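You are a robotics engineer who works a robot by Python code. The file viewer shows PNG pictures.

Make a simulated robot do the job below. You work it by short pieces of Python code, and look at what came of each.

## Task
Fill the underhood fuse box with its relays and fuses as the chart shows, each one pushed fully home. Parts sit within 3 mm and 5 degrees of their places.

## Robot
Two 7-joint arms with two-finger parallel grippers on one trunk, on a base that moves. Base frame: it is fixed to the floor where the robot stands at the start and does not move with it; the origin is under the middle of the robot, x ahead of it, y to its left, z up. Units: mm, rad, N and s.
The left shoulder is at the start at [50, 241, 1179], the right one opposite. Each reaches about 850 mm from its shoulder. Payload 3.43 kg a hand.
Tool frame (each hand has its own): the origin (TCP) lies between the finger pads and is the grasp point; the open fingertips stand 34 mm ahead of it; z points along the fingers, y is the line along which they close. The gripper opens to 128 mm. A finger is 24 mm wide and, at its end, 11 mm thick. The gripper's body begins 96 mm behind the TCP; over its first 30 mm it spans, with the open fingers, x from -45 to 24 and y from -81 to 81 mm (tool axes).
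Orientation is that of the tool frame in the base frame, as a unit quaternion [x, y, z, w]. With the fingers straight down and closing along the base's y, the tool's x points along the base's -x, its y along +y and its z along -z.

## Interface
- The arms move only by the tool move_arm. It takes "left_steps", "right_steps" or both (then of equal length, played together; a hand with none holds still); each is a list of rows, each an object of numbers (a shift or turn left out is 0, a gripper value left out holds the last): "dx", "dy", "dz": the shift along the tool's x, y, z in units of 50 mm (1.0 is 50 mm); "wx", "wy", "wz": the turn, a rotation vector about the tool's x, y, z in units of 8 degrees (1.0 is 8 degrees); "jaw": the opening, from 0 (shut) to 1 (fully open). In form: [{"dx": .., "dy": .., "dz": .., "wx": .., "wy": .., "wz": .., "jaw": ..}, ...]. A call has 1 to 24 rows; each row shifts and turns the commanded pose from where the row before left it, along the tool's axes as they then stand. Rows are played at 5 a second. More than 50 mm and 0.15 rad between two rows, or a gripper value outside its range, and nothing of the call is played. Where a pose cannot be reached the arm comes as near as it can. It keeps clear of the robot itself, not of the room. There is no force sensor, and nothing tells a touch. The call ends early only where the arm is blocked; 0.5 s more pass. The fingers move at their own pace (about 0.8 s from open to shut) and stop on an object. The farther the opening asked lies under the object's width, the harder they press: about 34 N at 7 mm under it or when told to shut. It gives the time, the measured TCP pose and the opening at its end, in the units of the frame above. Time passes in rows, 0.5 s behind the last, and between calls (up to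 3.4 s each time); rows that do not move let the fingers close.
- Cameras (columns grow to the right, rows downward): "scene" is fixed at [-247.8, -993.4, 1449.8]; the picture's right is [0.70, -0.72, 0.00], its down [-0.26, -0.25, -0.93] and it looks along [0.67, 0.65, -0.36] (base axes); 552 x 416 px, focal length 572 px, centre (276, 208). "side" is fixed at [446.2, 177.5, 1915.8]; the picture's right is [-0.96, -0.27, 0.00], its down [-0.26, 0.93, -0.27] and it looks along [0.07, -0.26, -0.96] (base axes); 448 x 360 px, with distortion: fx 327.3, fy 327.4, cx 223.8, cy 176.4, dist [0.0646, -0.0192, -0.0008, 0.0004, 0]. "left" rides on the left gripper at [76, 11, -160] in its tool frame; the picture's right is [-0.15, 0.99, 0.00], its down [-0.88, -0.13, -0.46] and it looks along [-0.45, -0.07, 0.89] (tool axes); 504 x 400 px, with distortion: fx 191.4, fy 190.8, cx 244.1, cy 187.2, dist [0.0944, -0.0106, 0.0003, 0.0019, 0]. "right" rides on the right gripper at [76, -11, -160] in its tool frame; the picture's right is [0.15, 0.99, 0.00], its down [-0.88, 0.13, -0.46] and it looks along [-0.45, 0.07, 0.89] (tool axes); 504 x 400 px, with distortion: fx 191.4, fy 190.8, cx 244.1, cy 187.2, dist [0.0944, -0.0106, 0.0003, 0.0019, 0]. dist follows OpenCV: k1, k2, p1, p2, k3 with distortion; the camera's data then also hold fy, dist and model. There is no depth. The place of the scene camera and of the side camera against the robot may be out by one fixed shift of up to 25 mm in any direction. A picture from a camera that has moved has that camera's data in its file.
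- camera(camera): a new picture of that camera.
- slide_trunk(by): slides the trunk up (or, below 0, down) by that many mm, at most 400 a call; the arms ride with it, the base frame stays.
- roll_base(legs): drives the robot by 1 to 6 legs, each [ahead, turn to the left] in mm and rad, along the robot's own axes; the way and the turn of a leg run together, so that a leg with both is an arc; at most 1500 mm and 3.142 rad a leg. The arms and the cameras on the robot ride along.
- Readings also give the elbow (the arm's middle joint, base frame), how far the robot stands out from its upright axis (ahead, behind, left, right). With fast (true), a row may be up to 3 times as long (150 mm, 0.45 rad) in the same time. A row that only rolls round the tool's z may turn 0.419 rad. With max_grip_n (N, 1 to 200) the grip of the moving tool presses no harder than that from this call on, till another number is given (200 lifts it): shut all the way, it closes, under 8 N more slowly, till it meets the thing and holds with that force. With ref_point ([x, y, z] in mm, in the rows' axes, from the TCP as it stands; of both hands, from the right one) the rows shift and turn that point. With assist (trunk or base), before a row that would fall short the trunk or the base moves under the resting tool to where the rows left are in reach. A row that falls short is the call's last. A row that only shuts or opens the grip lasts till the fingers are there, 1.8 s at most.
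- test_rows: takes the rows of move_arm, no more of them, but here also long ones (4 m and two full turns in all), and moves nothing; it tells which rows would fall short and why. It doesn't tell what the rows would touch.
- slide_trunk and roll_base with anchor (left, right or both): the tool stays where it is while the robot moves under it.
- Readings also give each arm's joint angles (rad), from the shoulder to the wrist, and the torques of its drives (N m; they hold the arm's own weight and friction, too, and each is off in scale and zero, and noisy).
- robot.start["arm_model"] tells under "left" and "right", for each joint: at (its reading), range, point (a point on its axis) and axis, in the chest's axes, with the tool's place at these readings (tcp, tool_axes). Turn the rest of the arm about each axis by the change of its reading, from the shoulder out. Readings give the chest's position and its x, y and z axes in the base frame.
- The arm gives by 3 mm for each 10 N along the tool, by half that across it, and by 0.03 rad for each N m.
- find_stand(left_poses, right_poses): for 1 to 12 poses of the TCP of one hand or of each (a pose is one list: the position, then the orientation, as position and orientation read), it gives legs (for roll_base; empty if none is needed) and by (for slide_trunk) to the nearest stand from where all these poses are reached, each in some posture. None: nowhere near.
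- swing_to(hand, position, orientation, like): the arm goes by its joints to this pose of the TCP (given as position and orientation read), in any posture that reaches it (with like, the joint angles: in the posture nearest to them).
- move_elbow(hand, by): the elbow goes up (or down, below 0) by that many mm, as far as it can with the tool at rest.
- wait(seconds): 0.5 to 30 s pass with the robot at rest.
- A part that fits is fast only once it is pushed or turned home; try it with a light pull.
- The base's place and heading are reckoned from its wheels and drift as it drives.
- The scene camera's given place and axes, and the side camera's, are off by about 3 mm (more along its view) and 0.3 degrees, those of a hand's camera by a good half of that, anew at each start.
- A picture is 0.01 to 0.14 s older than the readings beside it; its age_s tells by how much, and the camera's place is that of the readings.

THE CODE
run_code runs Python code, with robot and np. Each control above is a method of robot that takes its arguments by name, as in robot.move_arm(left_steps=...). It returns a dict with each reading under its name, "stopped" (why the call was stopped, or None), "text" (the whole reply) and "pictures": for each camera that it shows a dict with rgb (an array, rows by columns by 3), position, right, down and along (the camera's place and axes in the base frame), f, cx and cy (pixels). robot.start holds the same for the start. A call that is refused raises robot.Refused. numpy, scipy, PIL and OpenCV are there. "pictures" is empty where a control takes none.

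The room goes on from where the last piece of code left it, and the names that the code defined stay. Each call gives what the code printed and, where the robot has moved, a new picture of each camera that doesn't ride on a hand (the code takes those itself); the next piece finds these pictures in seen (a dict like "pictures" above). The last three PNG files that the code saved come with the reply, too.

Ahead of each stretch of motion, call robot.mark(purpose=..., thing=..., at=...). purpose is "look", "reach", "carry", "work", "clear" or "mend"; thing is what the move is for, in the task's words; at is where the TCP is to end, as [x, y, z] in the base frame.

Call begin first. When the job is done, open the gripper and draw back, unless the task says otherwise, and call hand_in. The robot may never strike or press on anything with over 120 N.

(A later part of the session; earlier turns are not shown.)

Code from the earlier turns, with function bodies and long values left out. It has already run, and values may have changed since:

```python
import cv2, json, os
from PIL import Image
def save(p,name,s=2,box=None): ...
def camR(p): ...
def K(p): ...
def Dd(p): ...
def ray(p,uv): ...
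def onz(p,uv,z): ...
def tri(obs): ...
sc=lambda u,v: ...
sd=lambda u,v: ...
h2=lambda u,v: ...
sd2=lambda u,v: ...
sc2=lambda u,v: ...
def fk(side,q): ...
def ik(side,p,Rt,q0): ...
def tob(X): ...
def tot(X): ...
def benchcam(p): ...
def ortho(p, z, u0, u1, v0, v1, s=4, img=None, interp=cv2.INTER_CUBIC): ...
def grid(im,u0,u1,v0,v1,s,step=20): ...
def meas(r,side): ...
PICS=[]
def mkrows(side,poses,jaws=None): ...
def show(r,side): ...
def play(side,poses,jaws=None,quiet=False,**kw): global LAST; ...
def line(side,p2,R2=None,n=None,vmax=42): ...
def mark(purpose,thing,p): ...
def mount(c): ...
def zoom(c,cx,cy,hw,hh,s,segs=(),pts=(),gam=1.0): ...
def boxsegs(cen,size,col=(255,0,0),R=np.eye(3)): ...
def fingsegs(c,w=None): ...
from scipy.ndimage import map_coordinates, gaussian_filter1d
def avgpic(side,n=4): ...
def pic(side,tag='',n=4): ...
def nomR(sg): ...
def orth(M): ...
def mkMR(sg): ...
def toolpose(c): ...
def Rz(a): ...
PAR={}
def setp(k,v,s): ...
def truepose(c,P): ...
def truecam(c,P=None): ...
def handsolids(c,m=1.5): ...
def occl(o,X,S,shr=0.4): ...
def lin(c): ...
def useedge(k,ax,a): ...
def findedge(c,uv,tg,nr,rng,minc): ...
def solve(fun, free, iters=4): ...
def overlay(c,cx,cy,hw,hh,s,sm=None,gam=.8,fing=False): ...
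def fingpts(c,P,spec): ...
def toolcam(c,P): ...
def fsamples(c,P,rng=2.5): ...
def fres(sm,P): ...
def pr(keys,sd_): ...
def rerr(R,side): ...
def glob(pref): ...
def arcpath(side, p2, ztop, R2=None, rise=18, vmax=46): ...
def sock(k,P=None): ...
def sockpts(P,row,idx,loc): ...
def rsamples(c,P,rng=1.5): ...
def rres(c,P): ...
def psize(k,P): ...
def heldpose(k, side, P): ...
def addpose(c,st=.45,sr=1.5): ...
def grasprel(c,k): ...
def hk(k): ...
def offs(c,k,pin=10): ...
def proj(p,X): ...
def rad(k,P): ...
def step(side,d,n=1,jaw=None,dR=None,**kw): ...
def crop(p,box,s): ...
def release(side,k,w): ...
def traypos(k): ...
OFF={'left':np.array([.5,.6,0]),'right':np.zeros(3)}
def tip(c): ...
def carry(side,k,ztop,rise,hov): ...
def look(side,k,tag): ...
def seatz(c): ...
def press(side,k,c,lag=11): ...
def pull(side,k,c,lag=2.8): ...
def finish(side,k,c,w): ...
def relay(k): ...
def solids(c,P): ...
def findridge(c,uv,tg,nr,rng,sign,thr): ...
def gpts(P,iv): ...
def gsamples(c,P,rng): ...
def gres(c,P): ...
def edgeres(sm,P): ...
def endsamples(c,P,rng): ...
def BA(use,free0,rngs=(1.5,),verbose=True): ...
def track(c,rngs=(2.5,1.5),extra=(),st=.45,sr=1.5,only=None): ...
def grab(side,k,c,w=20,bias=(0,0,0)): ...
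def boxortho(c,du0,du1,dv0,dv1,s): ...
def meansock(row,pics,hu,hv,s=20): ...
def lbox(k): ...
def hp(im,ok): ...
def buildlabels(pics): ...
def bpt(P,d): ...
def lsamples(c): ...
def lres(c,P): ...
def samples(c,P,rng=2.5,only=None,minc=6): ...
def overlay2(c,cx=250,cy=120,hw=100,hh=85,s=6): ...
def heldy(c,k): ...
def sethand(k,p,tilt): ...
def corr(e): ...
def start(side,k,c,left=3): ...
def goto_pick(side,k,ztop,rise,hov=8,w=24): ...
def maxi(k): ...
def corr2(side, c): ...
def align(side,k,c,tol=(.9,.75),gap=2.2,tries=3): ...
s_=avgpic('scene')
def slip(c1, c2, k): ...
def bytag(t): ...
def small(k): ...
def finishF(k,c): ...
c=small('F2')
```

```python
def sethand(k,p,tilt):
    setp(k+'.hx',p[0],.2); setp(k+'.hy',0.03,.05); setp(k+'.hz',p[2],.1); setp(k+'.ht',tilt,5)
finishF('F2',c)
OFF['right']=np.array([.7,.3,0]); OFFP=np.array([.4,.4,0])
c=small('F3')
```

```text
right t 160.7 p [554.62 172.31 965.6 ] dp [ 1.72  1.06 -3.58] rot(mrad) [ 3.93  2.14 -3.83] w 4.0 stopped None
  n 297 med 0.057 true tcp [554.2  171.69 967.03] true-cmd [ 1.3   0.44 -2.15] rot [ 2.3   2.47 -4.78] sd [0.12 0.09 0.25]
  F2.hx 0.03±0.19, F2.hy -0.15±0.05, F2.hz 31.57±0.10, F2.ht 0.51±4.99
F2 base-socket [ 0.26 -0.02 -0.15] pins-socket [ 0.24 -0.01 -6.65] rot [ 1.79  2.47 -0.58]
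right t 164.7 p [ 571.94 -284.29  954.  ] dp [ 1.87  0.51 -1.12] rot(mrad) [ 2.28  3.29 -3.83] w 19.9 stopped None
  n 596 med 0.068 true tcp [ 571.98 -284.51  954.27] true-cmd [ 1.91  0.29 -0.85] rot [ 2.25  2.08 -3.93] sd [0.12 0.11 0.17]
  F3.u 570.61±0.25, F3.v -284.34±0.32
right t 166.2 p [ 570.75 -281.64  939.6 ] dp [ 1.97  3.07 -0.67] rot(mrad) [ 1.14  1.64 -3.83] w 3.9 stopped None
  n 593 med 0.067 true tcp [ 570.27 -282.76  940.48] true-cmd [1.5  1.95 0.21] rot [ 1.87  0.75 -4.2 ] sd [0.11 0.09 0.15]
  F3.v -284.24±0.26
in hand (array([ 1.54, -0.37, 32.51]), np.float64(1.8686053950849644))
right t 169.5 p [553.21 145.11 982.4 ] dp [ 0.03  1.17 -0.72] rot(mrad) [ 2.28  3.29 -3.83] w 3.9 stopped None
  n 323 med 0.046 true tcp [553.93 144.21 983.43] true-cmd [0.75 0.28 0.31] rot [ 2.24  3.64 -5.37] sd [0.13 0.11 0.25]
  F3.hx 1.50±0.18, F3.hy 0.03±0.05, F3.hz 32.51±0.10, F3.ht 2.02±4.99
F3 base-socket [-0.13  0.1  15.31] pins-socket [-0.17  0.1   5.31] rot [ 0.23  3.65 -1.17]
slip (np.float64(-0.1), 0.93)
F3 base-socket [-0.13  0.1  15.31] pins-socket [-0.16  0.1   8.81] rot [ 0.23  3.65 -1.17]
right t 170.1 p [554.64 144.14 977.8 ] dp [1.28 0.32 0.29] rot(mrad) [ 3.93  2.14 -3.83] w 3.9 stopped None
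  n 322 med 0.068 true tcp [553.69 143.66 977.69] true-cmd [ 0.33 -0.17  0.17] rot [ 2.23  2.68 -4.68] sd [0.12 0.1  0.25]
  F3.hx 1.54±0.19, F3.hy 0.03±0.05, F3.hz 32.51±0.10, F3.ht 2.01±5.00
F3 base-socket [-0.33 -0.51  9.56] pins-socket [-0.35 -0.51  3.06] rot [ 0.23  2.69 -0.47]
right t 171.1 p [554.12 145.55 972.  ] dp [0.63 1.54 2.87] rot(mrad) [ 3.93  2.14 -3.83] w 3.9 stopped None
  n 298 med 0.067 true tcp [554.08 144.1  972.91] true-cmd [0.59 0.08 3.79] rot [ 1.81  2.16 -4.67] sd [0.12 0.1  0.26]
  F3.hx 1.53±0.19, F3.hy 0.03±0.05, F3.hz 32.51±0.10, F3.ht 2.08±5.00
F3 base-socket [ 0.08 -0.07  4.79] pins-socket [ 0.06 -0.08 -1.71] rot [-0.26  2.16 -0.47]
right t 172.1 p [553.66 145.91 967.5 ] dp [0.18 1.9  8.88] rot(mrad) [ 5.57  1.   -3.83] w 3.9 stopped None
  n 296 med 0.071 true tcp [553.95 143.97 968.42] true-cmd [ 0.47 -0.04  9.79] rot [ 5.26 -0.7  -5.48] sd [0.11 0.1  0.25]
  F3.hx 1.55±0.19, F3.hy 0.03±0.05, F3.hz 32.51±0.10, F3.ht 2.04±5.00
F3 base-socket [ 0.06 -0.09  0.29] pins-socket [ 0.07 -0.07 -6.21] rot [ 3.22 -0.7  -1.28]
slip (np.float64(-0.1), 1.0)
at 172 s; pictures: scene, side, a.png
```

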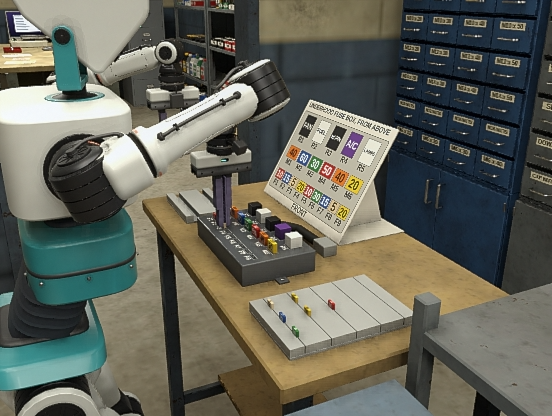

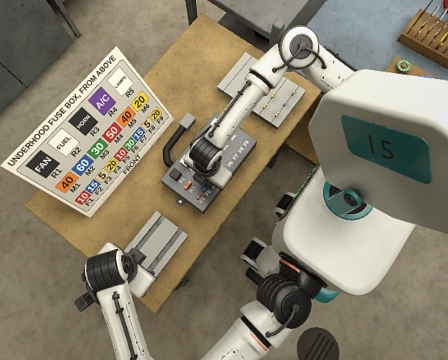

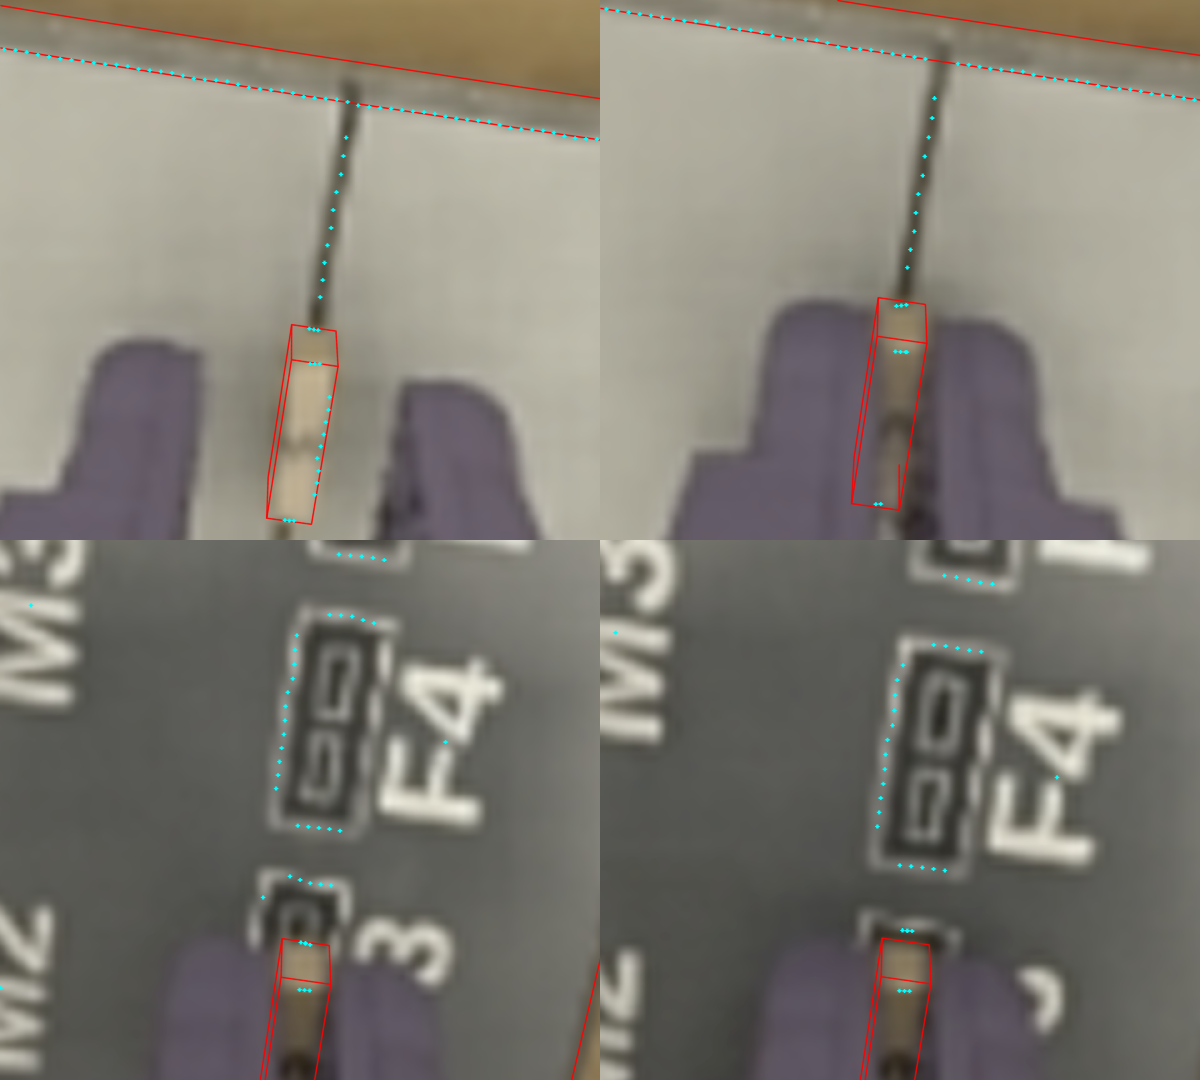

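```python
finishF('F3',c)
OFF['right']=np.array([.5,.2,0]); OFFP=np.array([.4,.6,0])
c=small('F4')
```

```text
right t 172.7 p [553.75 145.95 967.5 ] dp [ 0.27  1.94 -3.32] rot(mrad) [ 3.93  2.14 -3.83] w 3.9 stopped None
  n 296 med 0.072 true tcp [554.09 144.05 968.42] true-cmd [ 0.61  0.04 -2.4 ] rot [ 3.83  2.04 -4.76] sd [0.11 0.1  0.25]
  F3.hx 1.53±0.19, F3.hy 0.03±0.05, F3.hz 32.51±0.10, F3.ht 2.02±5.00
F3 base-socket [ 0.1  -0.04  0.29] pins-socket [ 0.09 -0.03 -6.21] rot [ 1.82  2.04 -0.56]
right t 176.1 p [ 570.29 -185.15  954.6 ] dp [-0.11  0.09 -0.52] rot(mrad) [ 0.64  4.43 -3.83] w 20.2 stopped None
  n 994 med 0.07 true tcp [ 571.08 -185.39  954.56] true-cmd [ 0.68 -0.15 -0.56] rot [ 1.39  2.79 -3.92] sd [0.1  0.1  0.11]
  F4.u 570.89±0.26, F4.v -184.68±0.33
right t 177.7 p [ 570.98 -183.29  940.2 ] dp [0.68 1.28 0.22] rot(mrad) [-2.78 -0.5  -3.83] w 4.2 stopped None
  n 1011 med 0.072 true tcp [ 570.84 -183.47  940.43] true-cmd [0.54 1.11 0.45] rot [-1.78 -0.91 -3.1 ] sd [0.08 0.09 0.1 ]
  F4.v -184.55±0.25
in hand (array([ 1.03, -0.02, 32.46]), np.float64(-1.774283635562376))
right t 180.3 p [552.51 116.58 982.9 ] dp [-0.74  2.11 -0.17] rot(mrad) [-2.78 -0.5  -3.83] w 4.2 stopped None
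  n 302 med 0.064 true tcp [552.05 115.42 983.2 ] true-cmd [-1.21  0.96  0.13] rot [-2.42 -0.74 -3.68] sd [0.13 0.11 0.28]
  F4.hx 0.97±0.19, F4.hy 0.03±0.05, F4.hz 32.46±0.10, F4.ht -1.65±4.99
F4 base-socket [-1.71  0.73 15.13] pins-socket [-1.71  0.72  5.13] rot [-0.77 -0.74  0.52]
slip (np.float64(-0.1), 0.92)
F4 base-socket [-1.71  0.73 15.13] pins-socket [-1.71  0.73  8.63] rot [-0.77 -0.74  0.52]
right t 181.0 p [554.21 116.03 977.4 ] dp [ 0.1   1.92 -0.24] rot(mrad) [-2.78 -0.5  -3.83] w 4.2 stopped None
  n 303 med 0.06 true tcp [554.27 114.64 978.09] true-cmd [0.16 0.52 0.45] rot [-2.25 -0.21 -3.69] sd [0.13 0.11 0.27]
  F4.hx 0.96±0.18, F4.hy 0.03±0.05, F4.hz 32.46±0.10, F4.ht -1.67±4.99
F4 base-socket [ 0.48 -0.04 10.02] pins-socket [ 0.49 -0.04  3.52] rot [-0.58 -0.21  0.51]
right t 181.9 p [553.3  113.88 972.1 ] dp [-0.63 -0.23  3.04] rot(mrad) [ 1.14  1.64 -4.97] w 4.2 stopped None
  n 294 med 0.088 true tcp [553.98 113.83 972.26] true-cmd [ 0.05 -0.29  3.2 ] rot [ 0.44  1.58 -3.91] sd [0.12 0.1  0.27]
  F4.hx 1.01±0.19, F4.hy 0.03±0.05, F4.hz 32.46±0.10, F4.ht -1.63±5.00
F4 base-socket [ 0.13 -0.79  4.19] pins-socket [ 0.12 -0.78 -2.31] rot [2.08 1.57 0.29]
right t 182.6 p [553.86 116.12 967.4 ] dp [-0.08  2.    8.83] rot(mrad) [-1.14 -1.64 -3.83] w 4.2 stopped None
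  n 297 med 0.067 true tcp [553.84 114.44 967.38] true-cmd [-0.1   0.32  8.8 ] rot [-4.28 -1.95 -3.97] sd [0.12 0.09 0.26]
  F4.hx 0.96±0.19, F4.hy 0.03±0.05, F4.hz 32.46±0.10, F4.ht -1.65±5.00
F4 base-socket [ 0.12 -0.31 -0.69] pins-socket [ 0.14 -0.32 -7.19] rot [-2.63 -1.95  0.23]
slip (np.float64(0.0), 0.99)
at 183 s; pictures: scene, side, a.png
```

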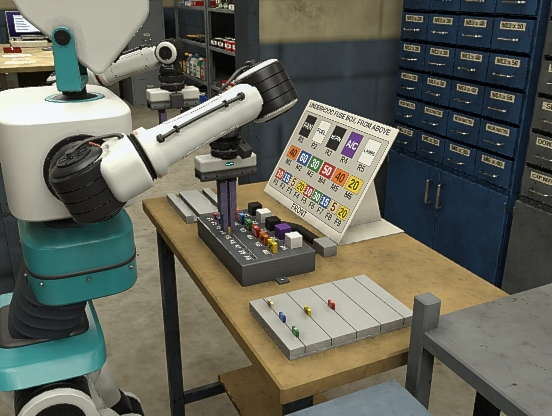

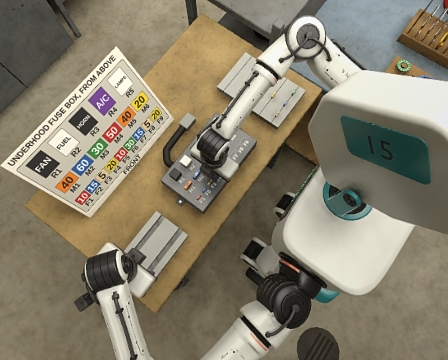

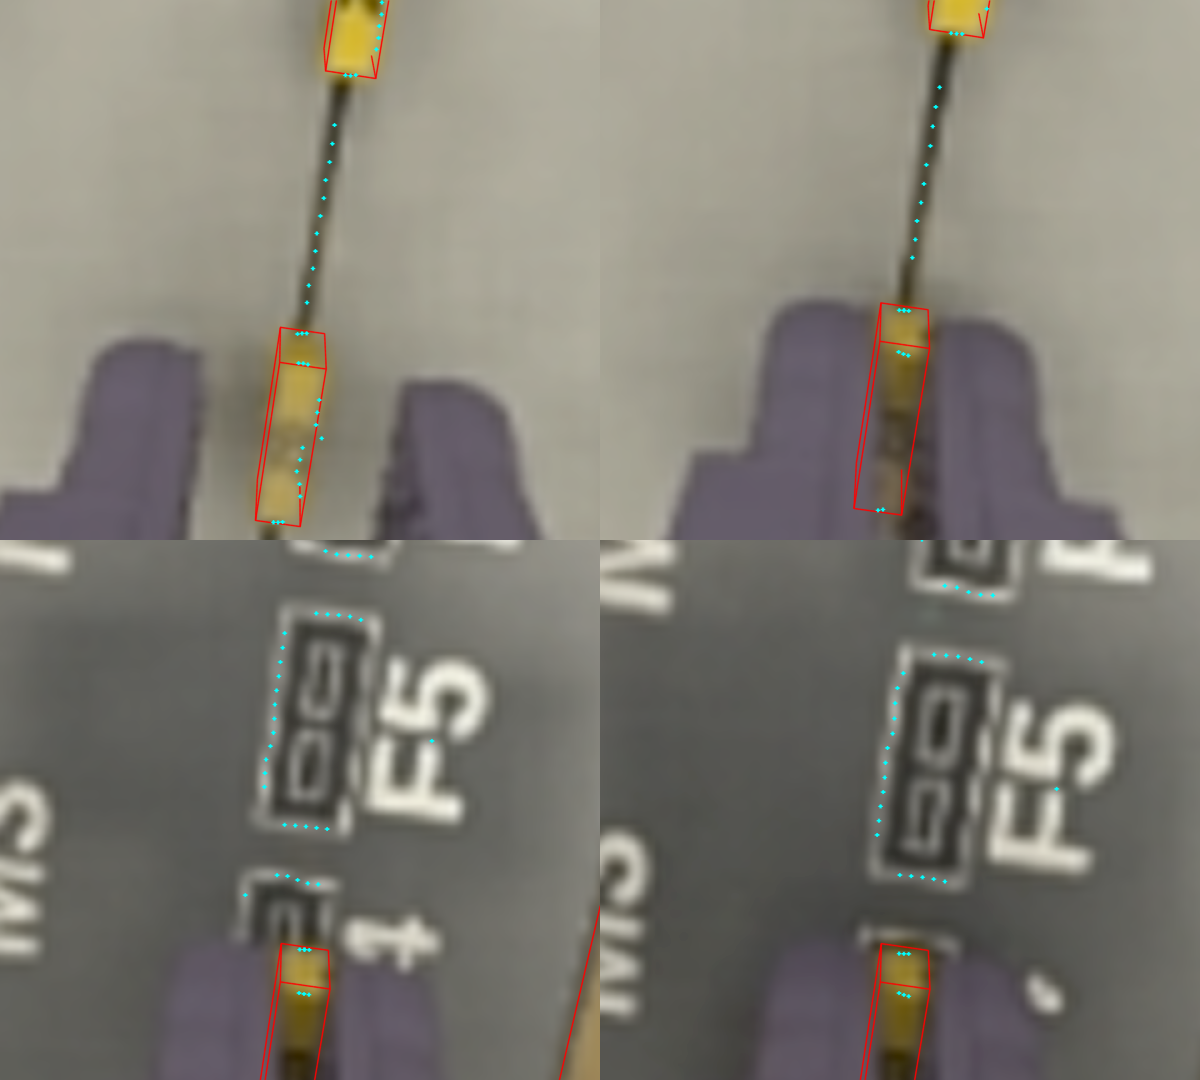

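```python
finishF('F4',c)
OFF['right']=np.array([.1,.3,0]); OFFP=np.array([.4,.5,0])
c=small('F5')
```

```text
right t 183.3 p [554.12 116.   967.4 ] dp [ 0.18  1.88 -2.38] rot(mrad) [-1.64  1.14 -2.19] w 4.2 stopped None
  n 297 med 0.051 true tcp [554.   114.31 967.56] true-cmd [ 0.07  0.19 -2.22] rot [-1.71  3.33 -2.77] sd [0.12 0.09 0.25]
  F4.hx 0.96±0.19, F4.hy 0.03±0.05, F4.hz 32.46±0.10, F4.ht -1.65±5.00
F4 base-socket [ 0.09 -0.34 -0.51] pins-socket [ 0.06 -0.34 -7.01] rot [-0.05  3.33  1.43]
right t 186.9 p [ 618.76 -234.02  954.7 ] dp [-1.26  0.84 -0.42] rot(mrad) [ 0.    0.   -2.19] w 19.9 stopped None
  n 997 med 0.076 true tcp [ 620.17 -233.43  955.19] true-cmd [0.15 1.43 0.07] rot [ 0.28  1.13 -2.36] sd [0.11 0.08 0.09]
  F5.u 620.44±0.26, F5.v -234.40±0.33
right t 188.5 p [ 620.09 -235.02  938.3 ] dp [-0.24  0.82 -1.05] rot(mrad) [ 0.    0.   -2.19] w 4.0 stopped None
  n 929 med 0.068 true tcp [ 620.89 -233.98  939.37] true-cmd [0.56 1.86 0.02] rot [ 0.16  2.42 -2.24] sd [0.1  0.06 0.08]
  F5.v -234.27±0.24
in hand (array([ 0.3 ,  0.37, 31.4 ]), np.float64(0.15248890750025354))
right t 191.1 p [556.19  87.75 981.3 ] dp [ 2.66  3.18 -0.71] rot(mrad) [ 1.64 -1.14 -6.62] w 4.0 stopped None
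  n 319 med 0.054 true tcp [556.04  85.61 981.49] true-cmd [ 2.51  1.04 -0.53] rot [ 1.66  0.99 -5.02] sd [0.13 0.11 0.25]
  F5.hx 0.26±0.19, F5.hy 0.03±0.05, F5.hz 31.40±0.10, F5.ht 0.31±4.99
F5 base-socket [ 2.34  0.83 14.48] pins-socket [2.33 0.84 4.48] rot [ 1.35  0.99 -0.82]
slip (np.float64(0.4), 0.89)
F5 base-socket [ 2.34  0.83 14.48] pins-socket [2.33 0.84 7.98] rot [ 1.35  0.99 -0.82]
right t 191.6 p [553.81  84.41 976.2 ] dp [ 1.4   0.31 -1.04] rot(mrad) [ 1.64 -1.14 -6.62] w 4.0 stopped None
  n 317 med 0.057 true tcp [553.93  83.91 976.69] true-cmd [ 1.52 -0.19 -0.55] rot [ 0.45  0.38 -5.65] sd [0.12 0.1  0.25]
  F5.hx 0.29±0.19, F5.hy 0.03±0.05, F5.hz 31.40±0.10, F5.ht 0.33±4.99
F5 base-socket [ 0.25 -0.95  9.67] pins-socket [ 0.25 -0.95  3.17] rot [ 0.12  0.38 -1.45]
right t 192.1 p [554.55  85.86 975.1 ] dp [ 2.14  1.19 -1.16] rot(mrad) [ 0.    0.   -6.62] w 4.0 stopped None
  n 314 med 0.057 true tcp [554.21  84.83 975.84] true-cmd [ 1.8   0.16 -0.42] rot [ 0.2   0.9  -4.93] sd [0.12 0.1  0.25]
  F5.hx 0.25±0.19, F5.hy 0.03±0.05, F5.hz 31.40±0.10, F5.ht 0.33±4.99
F5 base-socket [0.51 0.01 8.83] pins-socket [0.5  0.01 2.33] rot [-0.13  0.9  -0.74]
right t 192.9 p [553.87  86.25 972.3 ] dp [1.64 1.58 4.29] rot(mrad) [ 4.93 -3.43 -3.83] w 4.0 stopped None
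  n 317 med 0.051 true tcp [553.6   85.12 972.47] true-cmd [1.38 0.45 4.46] rot [ 4.74 -2.47 -4.22] sd [0.12 0.1  0.24]
  F5.hx 0.31±0.19, F5.hy 0.03±0.05, F5.hz 31.41±0.10, F5.ht 0.32±4.99
F5 base-socket [0.03 0.41 5.46] pins-socket [ 0.05  0.44 -1.04] rot [ 4.41 -2.48 -0.02]
right t 193.7 p [553.29  86.67 967.2 ] dp [1.06 2.   9.68] rot(mrad) [ 9.85 -6.85 -2.19] w 4.0 stopped None
  n 317 med 0.048 true tcp [553.48  84.68 967.37] true-cmd [1.26 0.01 9.85] rot [ 7.13 -6.   -4.58] sd [0.11 0.09 0.24]
  F5.hx 0.29±0.19, F5.hy 0.03±0.05, F5.hz 31.40±0.10, F5.ht 0.34±4.99
F5 base-socket [0.04 0.08 0.35] pins-socket [ 0.08  0.12 -6.15] rot [ 6.78 -6.02 -0.38]
slip (np.float64(0.0), 0.99)
at 194 s; pictures: scene, side, a.png
```

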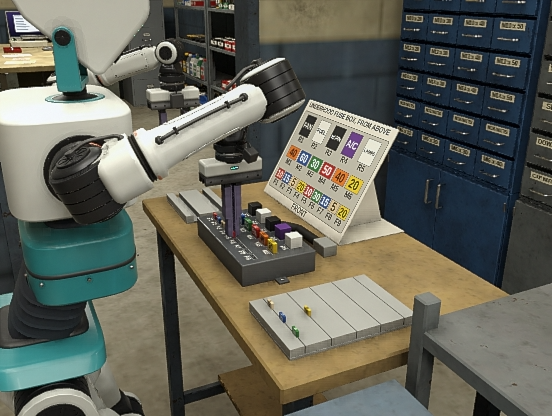

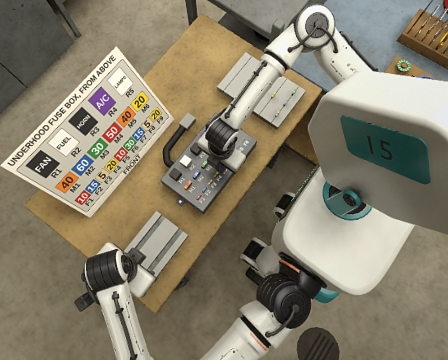

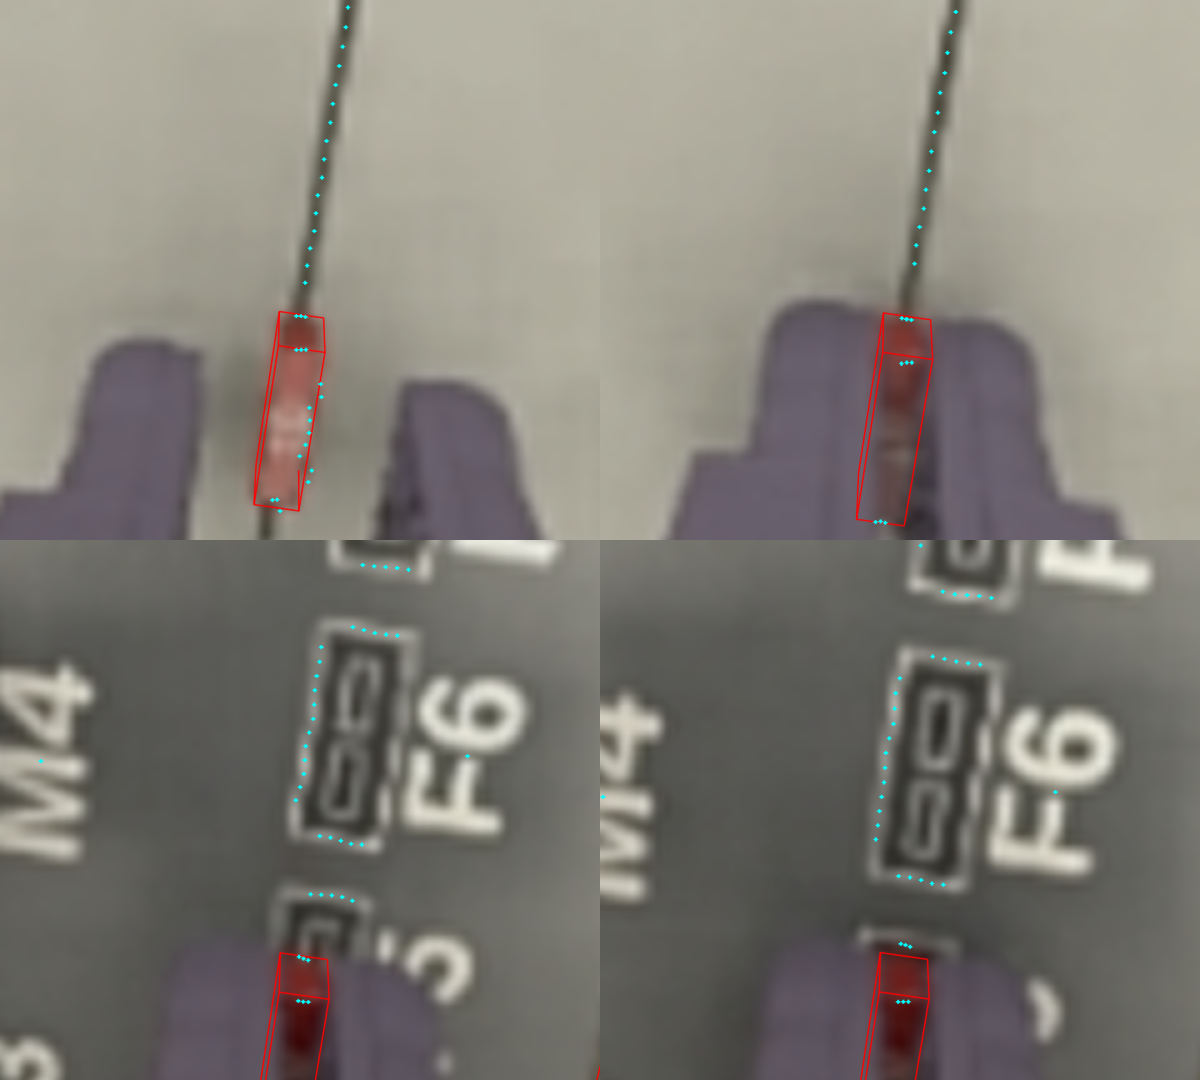

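```python
finishF('F5',c)
OFF['right']=np.array([.6,.4,0]); OFFP=np.array([.7,.7,0])
c=small('F6')
```

```text
right t 194.4 p [553.53  86.87 967.2 ] dp [ 1.31  2.2  -2.57] rot(mrad) [ 2.28  3.29 -3.83] w 4.0 stopped None
  n 317 med 0.058 true tcp [553.84  84.97 967.47] true-cmd [ 1.62  0.3  -2.3 ] rot [ 0.81  2.38 -4.54] sd [0.11 0.09 0.24]
  F5.hx 0.30±0.19, F5.hy 0.03±0.05, F5.hz 31.41±0.10, F5.ht 0.33±4.99
F5 base-socket [0.09 0.12 0.46] pins-socket [ 0.07  0.13 -6.04] rot [ 0.48  2.38 -0.34]
right t 197.9 p [ 521.8  -284.58  954.9 ] dp [ 2.06  0.27 -0.22] rot(mrad) [ 2.28  3.28 -2.19] w 20.0 stopped None
  n 592 med 0.073 true tcp [ 521.54 -283.71  955.23] true-cmd [1.8  1.14 0.11] rot [ 2.63  2.05 -2.95] sd [0.12 0.13 0.25]
  F6.u 520.46±0.26, F6.v -284.08±0.33
right t 199.3 p [ 520.84 -284.3   937.8 ] dp [ 2.11  1.01 -1.51] rot(mrad) [ 0.    0.   -2.19] w 3.7 stopped None
  n 514 med 0.07 true tcp [ 520.86 -284.29  938.66] true-cmd [ 2.13  1.02 -0.65] rot [-0.98 -2.38 -3.34] sd [0.11 0.12 0.25]
  F6.v -283.95±0.25
in hand (array([-0.37,  0.48, 30.69]), np.float64(-0.9801521779258834))
right t 202.2 p [551.99  55.14 980.9 ] dp [-0.92  0.4  -0.4 ] rot(mrad) [ 0.    0.   -2.19] w 3.7 stopped None
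  n 253 med 0.067 true tcp [552.25  53.63 980.82] true-cmd [-0.67 -1.11 -0.48] rot [-0.77  0.17 -3.08] sd [0.13 0.12 0.31]
  F6.hx -0.38±0.19, F6.hy 0.03±0.05, F6.hz 30.69±0.10, F6.ht -0.81±4.99
F6 base-socket [-1.3  -1.53 14.52] pins-socket [-1.3  -1.53  4.52] rot [0.04 0.16 1.12]
slip (np.float64(0.6), 0.83)
F6 base-socket [-1.3  -1.53 14.52] pins-socket [-1.3  -1.53  8.02] rot [0.04 0.16 1.12]
right t 202.8 p [553.48  56.87 975.8 ] dp [-0.1   1.35 -0.68] rot(mrad) [-2.28 -3.29 -1.05] w 3.7 stopped None
  n 249 med 0.056 true tcp [554.06  54.68 975.38] true-cmd [ 0.48 -0.84 -1.1 ] rot [-2.71 -2.39 -2.58] sd [0.12 0.11 0.3 ]
  F6.hx -0.40±0.19, F6.hy 0.03±0.05, F6.hz 30.69±0.10, F6.ht -0.82±4.99
F6 base-socket [ 0.6  -0.53  9.08] pins-socket [ 0.62 -0.55  2.58] rot [-1.9  -2.39  1.62]
right t 203.7 p [552.58  56.43 970.  ] dp [-0.78  0.71  2.7 ] rot(mrad) [-1.14 -1.64 -1.05] w 3.7 stopped None
  n 254 med 0.092 true tcp [553.55  55.41 970.39] true-cmd [ 0.19 -0.31  3.09] rot [-0.07 -1.5  -3.51] sd [0.12 0.11 0.29]
  F6.hx -0.36±0.19, F6.hy 0.03±0.05, F6.hz 30.69±0.10, F6.ht -0.80±4.99
F6 base-socket [0.06 0.26 4.09] pins-socket [ 0.07  0.26 -2.41] rot [ 0.73 -1.51  0.69]
right t 204.5 p [553.38  56.3  966.2 ] dp [0.02 0.58 9.4 ] rot(mrad) [ 1.64 -1.14 -3.83] w 3.7 stopped None
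  n 254 med 0.055 true tcp [553.46  55.29 966.92] true-cmd [ 0.1  -0.42 10.12] rot [ 0.59 -2.33 -4.31] sd [0.12 0.1  0.28]
  F6.hx -0.40±0.19, F6.hy 0.03±0.05, F6.hz 30.69±0.10, F6.ht -0.78±4.99
F6 base-socket [0.01 0.2  0.62] pins-socket [ 0.02  0.21 -5.88] rot [ 1.36 -2.34 -0.11]
slip (np.float64(-0.2), 0.99)
at 205 s; pictures: scene, side, a.png
```

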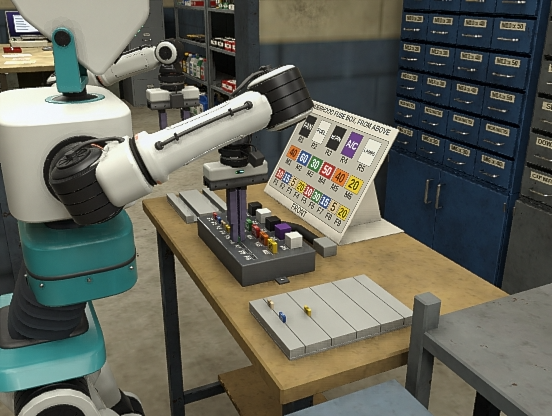

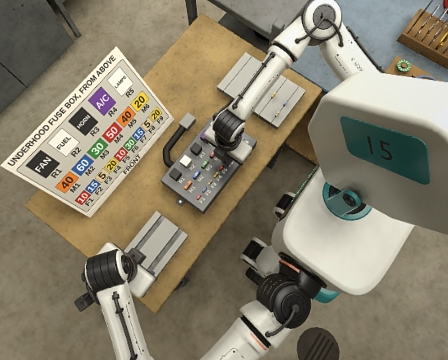

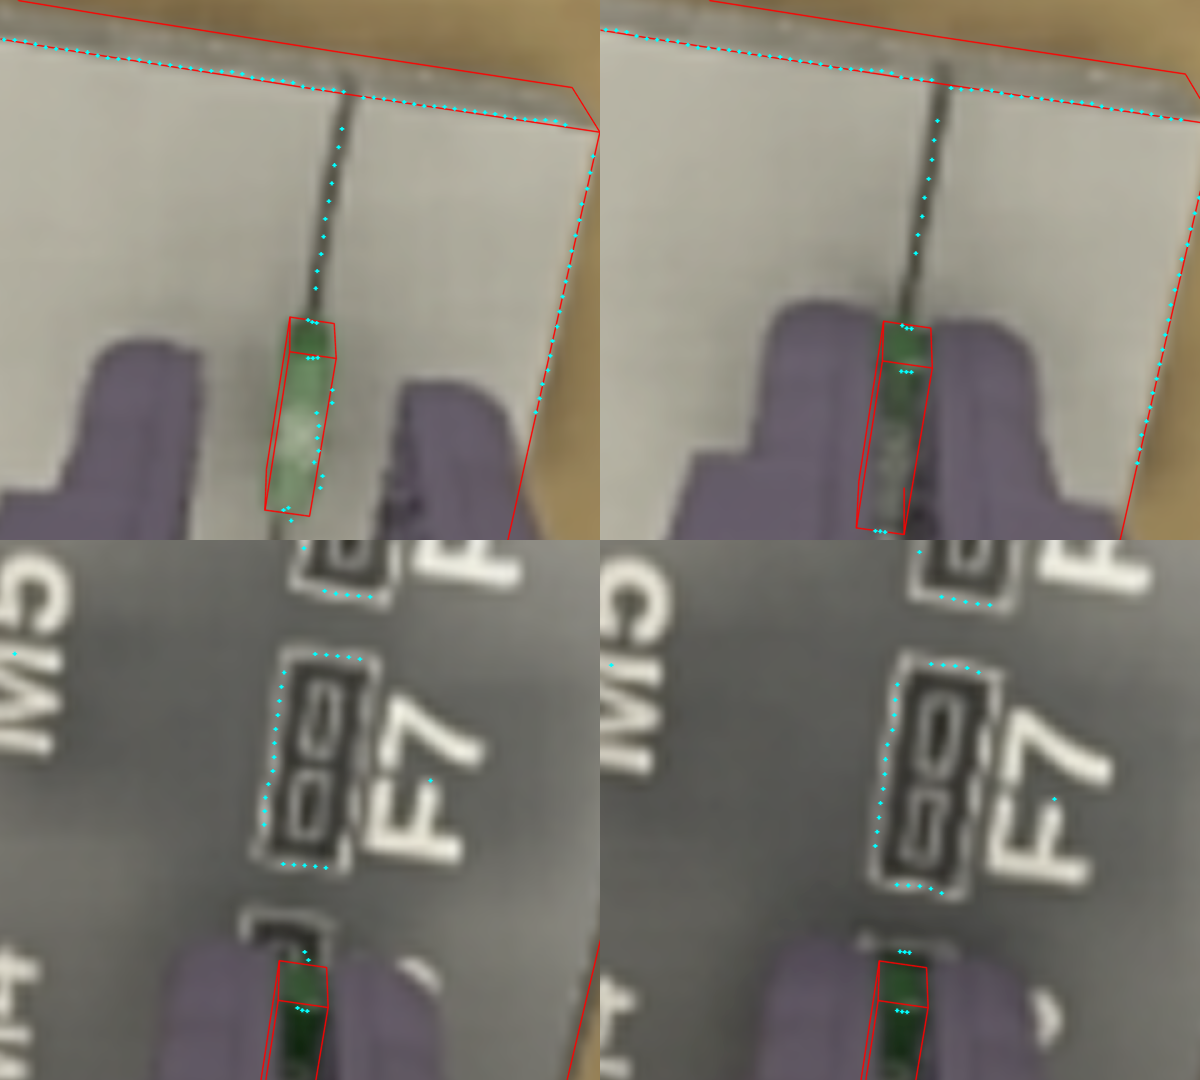

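```python
finishF('F6',c)
OFF['right']=np.array([.3,0,0]); OFFP=np.array([1.2,.9,0])
c=small('F7')
```

```text
right t 205.3 p [553.6   56.27 966.2 ] dp [ 0.24  0.56 -3.12] rot(mrad) [1.14 1.64 0.59] w 3.7 stopped None
  n 254 med 0.065 true tcp [553.67  55.26 966.84] true-cmd [ 0.32 -0.45 -2.49] rot [ 1.2   3.65 -1.94] sd [0.12 0.1  0.28]
  F6.hx -0.39±0.19, F6.hy 0.03±0.05, F6.hz 30.69±0.10, F6.ht -0.79±4.99
F6 base-socket [-0.    0.18  0.54] pins-socket [-0.03  0.2  -5.96] rot [2.   3.65 2.26]
right t 208.5 p [ 521.53 -236.78  953.7 ] dp [ 2.05 -1.44 -1.42] rot(mrad) [1.14 1.64 0.59] w 19.8 stopped None
  n 770 med 0.058 true tcp [ 520.9  -236.02  954.23] true-cmd [ 1.43 -0.69 -0.89] rot [ 1.15  2.42 -2.46] sd [0.09 0.1  0.21]
  F7.u 520.66±0.26, F7.v -234.41±0.34
right t 210.1 p [ 519.73 -233.39  940.  ] dp [ 0.42  0.37 -0.31] rot(mrad) [-2.28 -3.28 -2.19] w 4.0 stopped None
  n 716 med 0.055 true tcp [ 520.02 -233.56  939.91] true-cmd [ 0.71  0.21 -0.4 ] rot [-3.25 -4.01 -2.71] sd [0.08 0.09 0.2 ]
  F7.v -234.34±0.26
in hand (array([ 0.68, -0.51, 31.95]), np.float64(-3.242430710192322))
right t 212.5 p [553.43  29.75 982.3 ] dp [ 0.34  2.62 -0.26] rot(mrad) [ 2.78  0.5  -2.19] w 4.0 stopped None
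  n 198 med 0.123 true tcp [553.76  28.11 982.19] true-cmd [ 0.67  0.98 -0.38] rot [ 1.78  1.29 -4.1 ] sd [0.14 0.15 0.34]
  F7.hx 0.67±0.18, F7.hy 0.03±0.05, F7.hz 31.95±0.10, F7.ht -3.18±4.99
F7 base-socket [ 0.29  1.07 14.62] pins-socket [0.28 1.12 4.62] rot [4.96 1.28 0.09]
slip (np.float64(0.0), 0.97)
F7 base-socket [ 0.29  1.07 14.62] pins-socket [0.28 1.1  8.12] rot [4.96 1.28 0.09]
right t 212.9 p [553.64  27.48 977.7 ] dp [0.64 0.96 0.06] rot(mrad) [ 2.79  0.5  -1.05] w 4.0 stopped None
  n 197 med 0.114 true tcp [553.21  27.   977.65] true-cmd [0.22 0.47 0.01] rot [ 1.75  0.22 -3.29] sd [0.14 0.14 0.34]
  F7.hx 0.68±0.18, F7.hy 0.03±0.05, F7.hz 31.95±0.10, F7.ht -3.12±4.99
F7 base-socket [-0.22 -0.05 10.08] pins-socket [-0.22 -0.02  3.58] rot [4.87 0.2  0.91]
right t 213.8 p [555.31  27.57 971.8 ] dp [2.31 1.05 3.24] rot(mrad) [ 3.92  2.14 -2.19] w 4.0 stopped None
  n 190 med 0.089 true tcp [553.53  26.61 971.87] true-cmd [0.54 0.09 3.31] rot [ 4.15  2.2  -3.71] sd [0.13 0.14 0.33]
  F7.hx 0.65±0.19, F7.hy 0.03±0.05, F7.hz 31.95±0.10, F7.ht -3.12±4.99
F7 base-socket [ 0.03 -0.32  4.31] pins-socket [ 0.01 -0.27 -2.19] rot [7.27 2.18 0.48]
right t 214.6 p [553.79  28.5  967.  ] dp [0.8  1.98 8.94] rot(mrad) [ 1.64 -1.14 -1.05] w 4.0 stopped None
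  n 173 med 0.117 true tcp [553.37  27.14 967.05] true-cmd [0.37 0.62 8.99] rot [ 0.49 -2.53 -3.32] sd [0.13 0.13 0.35]
  F7.hx 0.65±0.19, F7.hy 0.03±0.05, F7.hz 31.95±0.10, F7.ht -3.03±4.99
F7 base-socket [ 0.04  0.07 -0.51] pins-socket [ 0.06  0.09 -7.01] rot [ 3.52 -2.54  0.88]
slip (np.float64(0.0), 1.0)
at 215 s; pictures: scene, side, a.png
```

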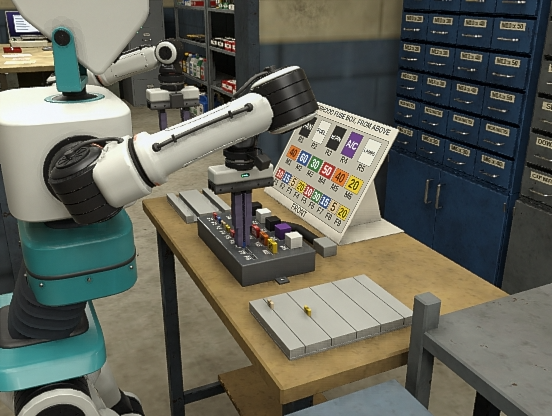

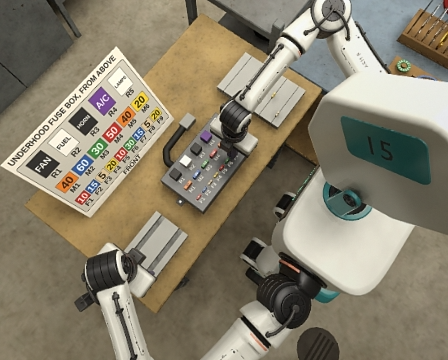

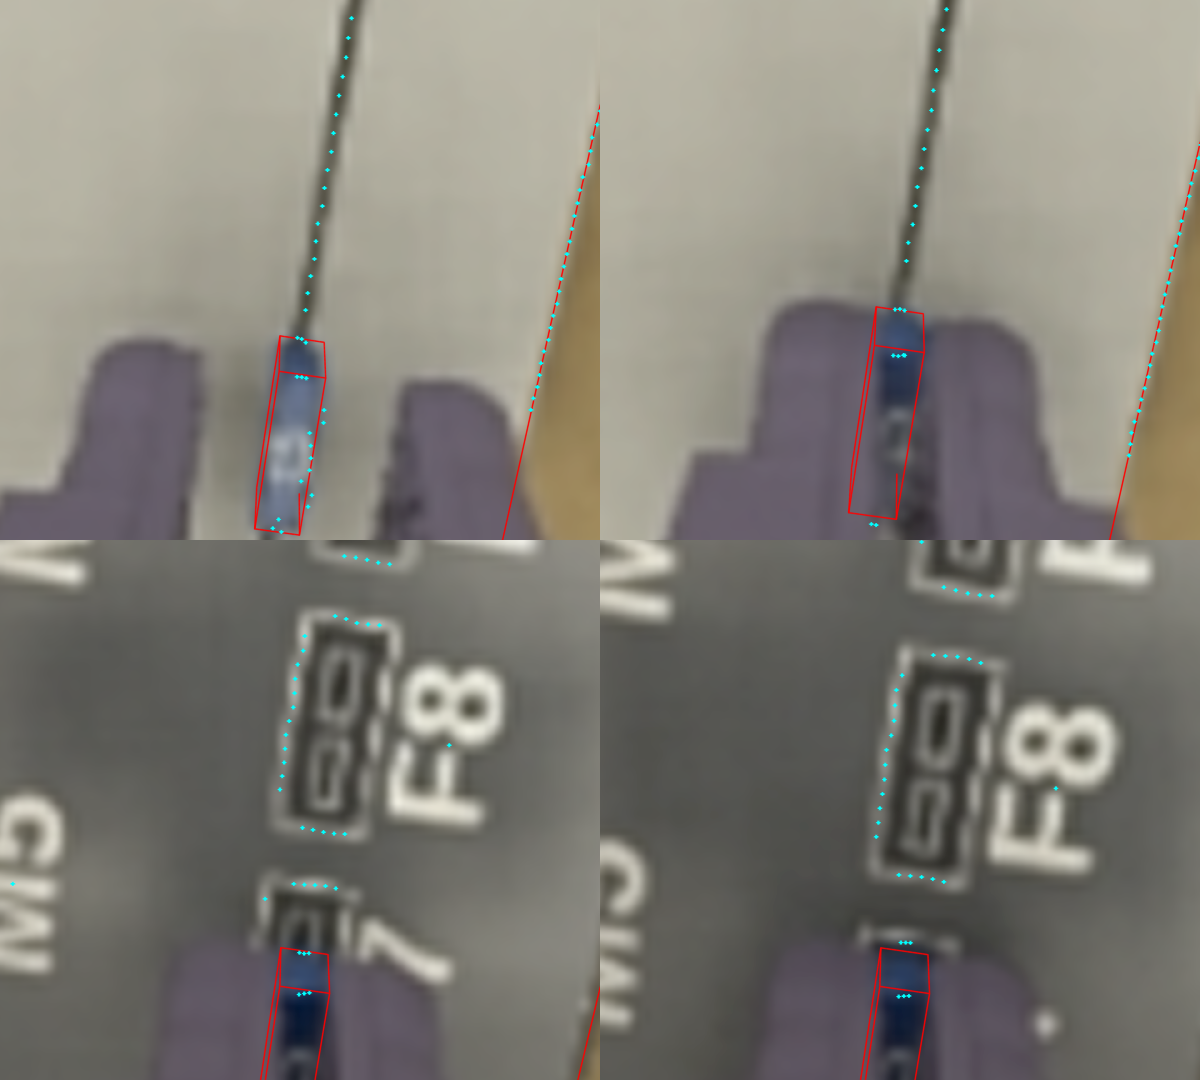

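```python
_samples4=samples
def samples(c,P,rng=2.5,only=None,minc=6):
    over=c['tcp'][1]>-100
    if over: only=lambda k:c['state'].get(k)=='hand'
    sm=_samples4(c,P,rng,only,minc)
    if over: c['gs']=None
    return sm
finishF('F7',c)
OFF['right']=np.array([.4,.3,0]); OFFP=np.array([1.,.4,0])
c=small('F8')
```

```text
right t 215.3 p [553.95  28.35 967.  ] dp [ 0.96  1.83 -2.45] rot(mrad) [5.07 3.79 0.59] w 4.0 stopped None
  n 173 med 0.088 true tcp [553.58  26.87 967.47] true-cmd [ 0.58  0.35 -1.98] rot [ 5.11  4.14 -2.07] sd [0.13 0.13 0.35]
  F7.hx 0.65±0.19, F7.hy 0.03±0.05, F7.hz 31.95±0.10, F7.ht -3.04±4.99
F7 base-socket [ 0.   -0.03 -0.1 ] pins-socket [-0.03  0.02 -6.59] rot [8.16 4.12 2.12]
right t 218.1 p [ 520.41 -183.85  953.6 ] dp [ 0.54  0.98 -1.52] rot(mrad) [ 2.78  0.5  -2.19] w 20.2 stopped None
  n 737 med 0.061 true tcp [ 520.97 -183.85  954.94] true-cmd [ 1.1   0.98 -0.19] rot [ 1.   -0.75 -2.34] sd [0.09 0.14 0.17]
  F8.u 521.00±0.25, F8.v -184.43±0.32
right t 219.6 p [ 521.46 -185.81  938.4 ] dp [ 1.58 -0.37 -1.21] rot(mrad) [1.14 1.64 0.59] w 4.1 stopped None
  n 687 med 0.061 true tcp [ 521.33 -185.21  939.22] true-cmd [ 1.46  0.23 -0.39] rot [ 0.55  1.01 -1.29] sd [0.08 0.17 0.18]
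  F8.v -184.45±0.25
in hand (array([-0.74,  0.3 , 31.25]), np.float64(0.5466957329821189))
right t 221.7 p [554.82  -3.23 980.5 ] dp [ 1.95  0.41 -1.36] rot(mrad) [ 1.14  1.64 -2.19] w 4.1 stopped None
  n 110 med 0.048 true tcp [555.02  -3.27 979.41] true-cmd [ 2.15  0.37 -2.46] rot [ 0.49  2.04 -1.98] sd [0.17 0.19 0.38]
  F8.hx -0.73±0.18, F8.hy 0.03±0.05, F8.hz 31.26±0.10, F8.ht 0.70±4.99
F8 base-socket [ 1.65  0.07 12.54] pins-socket [1.63 0.07 2.54] rot [-0.21  2.04  2.22]
slip (np.float64(0.0), 0.98)
F8 base-socket [ 1.65  0.07 12.54] pins-socket [1.63 0.07 6.04] rot [-0.21  2.04  2.22]
right t 222.1 p [554.67  -1.69 976.8 ] dp [ 2.56  1.99 -2.22] rot(mrad) [ 2.28  3.28 -2.19] w 4.1 stopped None
  n 110 med 0.14 true tcp [555.26  -3.07 977.2 ] true-cmd [ 3.15  0.61 -1.82] rot [ 2.17  3.17 -2.82] sd [0.17 0.19 0.39]
  F8.hx -0.73±0.18, F8.hy 0.03±0.05, F8.hz 31.26±0.10, F8.ht 0.71±4.99
F8 base-socket [ 1.85  0.34 10.34] pins-socket [1.83 0.35 3.84] rot [1.47 3.17 1.38]
right t 222.6 p [552.78  -3.78 977.3 ] dp [ 2.09  0.11 -0.08] rot(mrad) [ 0.    0.   -2.19] w 4.1 stopped None
  n 110 med 0.056 true tcp [552.66  -3.62 976.89] true-cmd [ 1.98  0.27 -0.5 ] rot [ 0.76  0.6  -2.81] sd [0.16 0.19 0.38]
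  F8.hx -0.73±0.19, F8.hy 0.03±0.05, F8.hz 31.26±0.10, F8.ht 0.71±4.99
F8 base-socket [-0.66 -0.26 10.02] pins-socket [-0.66 -0.26  3.52] rot [0.05 0.6  1.38]
right t 223.5 p [555.36  -2.39 970.2 ] dp [4.43 1.5  2.34] rot(mrad) [ 1.   -5.57 -2.19] w 4.1 stopped None
  n 110 med 0.132 true tcp [553.43  -3.03 970.26] true-cmd [2.51 0.86 2.39] rot [ 0.03 -5.84 -2.48] sd [0.17 0.19 0.38]
  F8.hx -0.73±0.18, F8.hy 0.03±0.05, F8.hz 31.26±0.10, F8.ht 0.70±4.99
F8 base-socket [0.36 0.3  3.39] pins-socket [ 0.39  0.29 -3.11] rot [-0.69 -5.84  1.72]
right t 224.3 p [553.2   -1.49 965.2 ] dp [2.28 2.4  7.84] rot(mrad) [-0.14 -7.21 -1.05] w 4.1 stopped None
  n 110 med 0.181 true tcp [553.17  -2.58 965.72] true-cmd [2.25 1.32 8.36] rot [ 1.34 -7.73 -2.69] sd [0.16 0.19 0.38]
  F8.hx -0.73±0.18, F8.hy 0.03±0.05, F8.hz 31.26±0.10, F8.ht 0.70±4.99
F8 base-socket [ 0.16  0.8  -1.14] pins-socket [ 0.21  0.81 -7.64] rot [ 0.62 -7.73  1.51]
slip (np.float64(-0.2), 0.99)
at 224 s; pictures: scene, side, a.png
```

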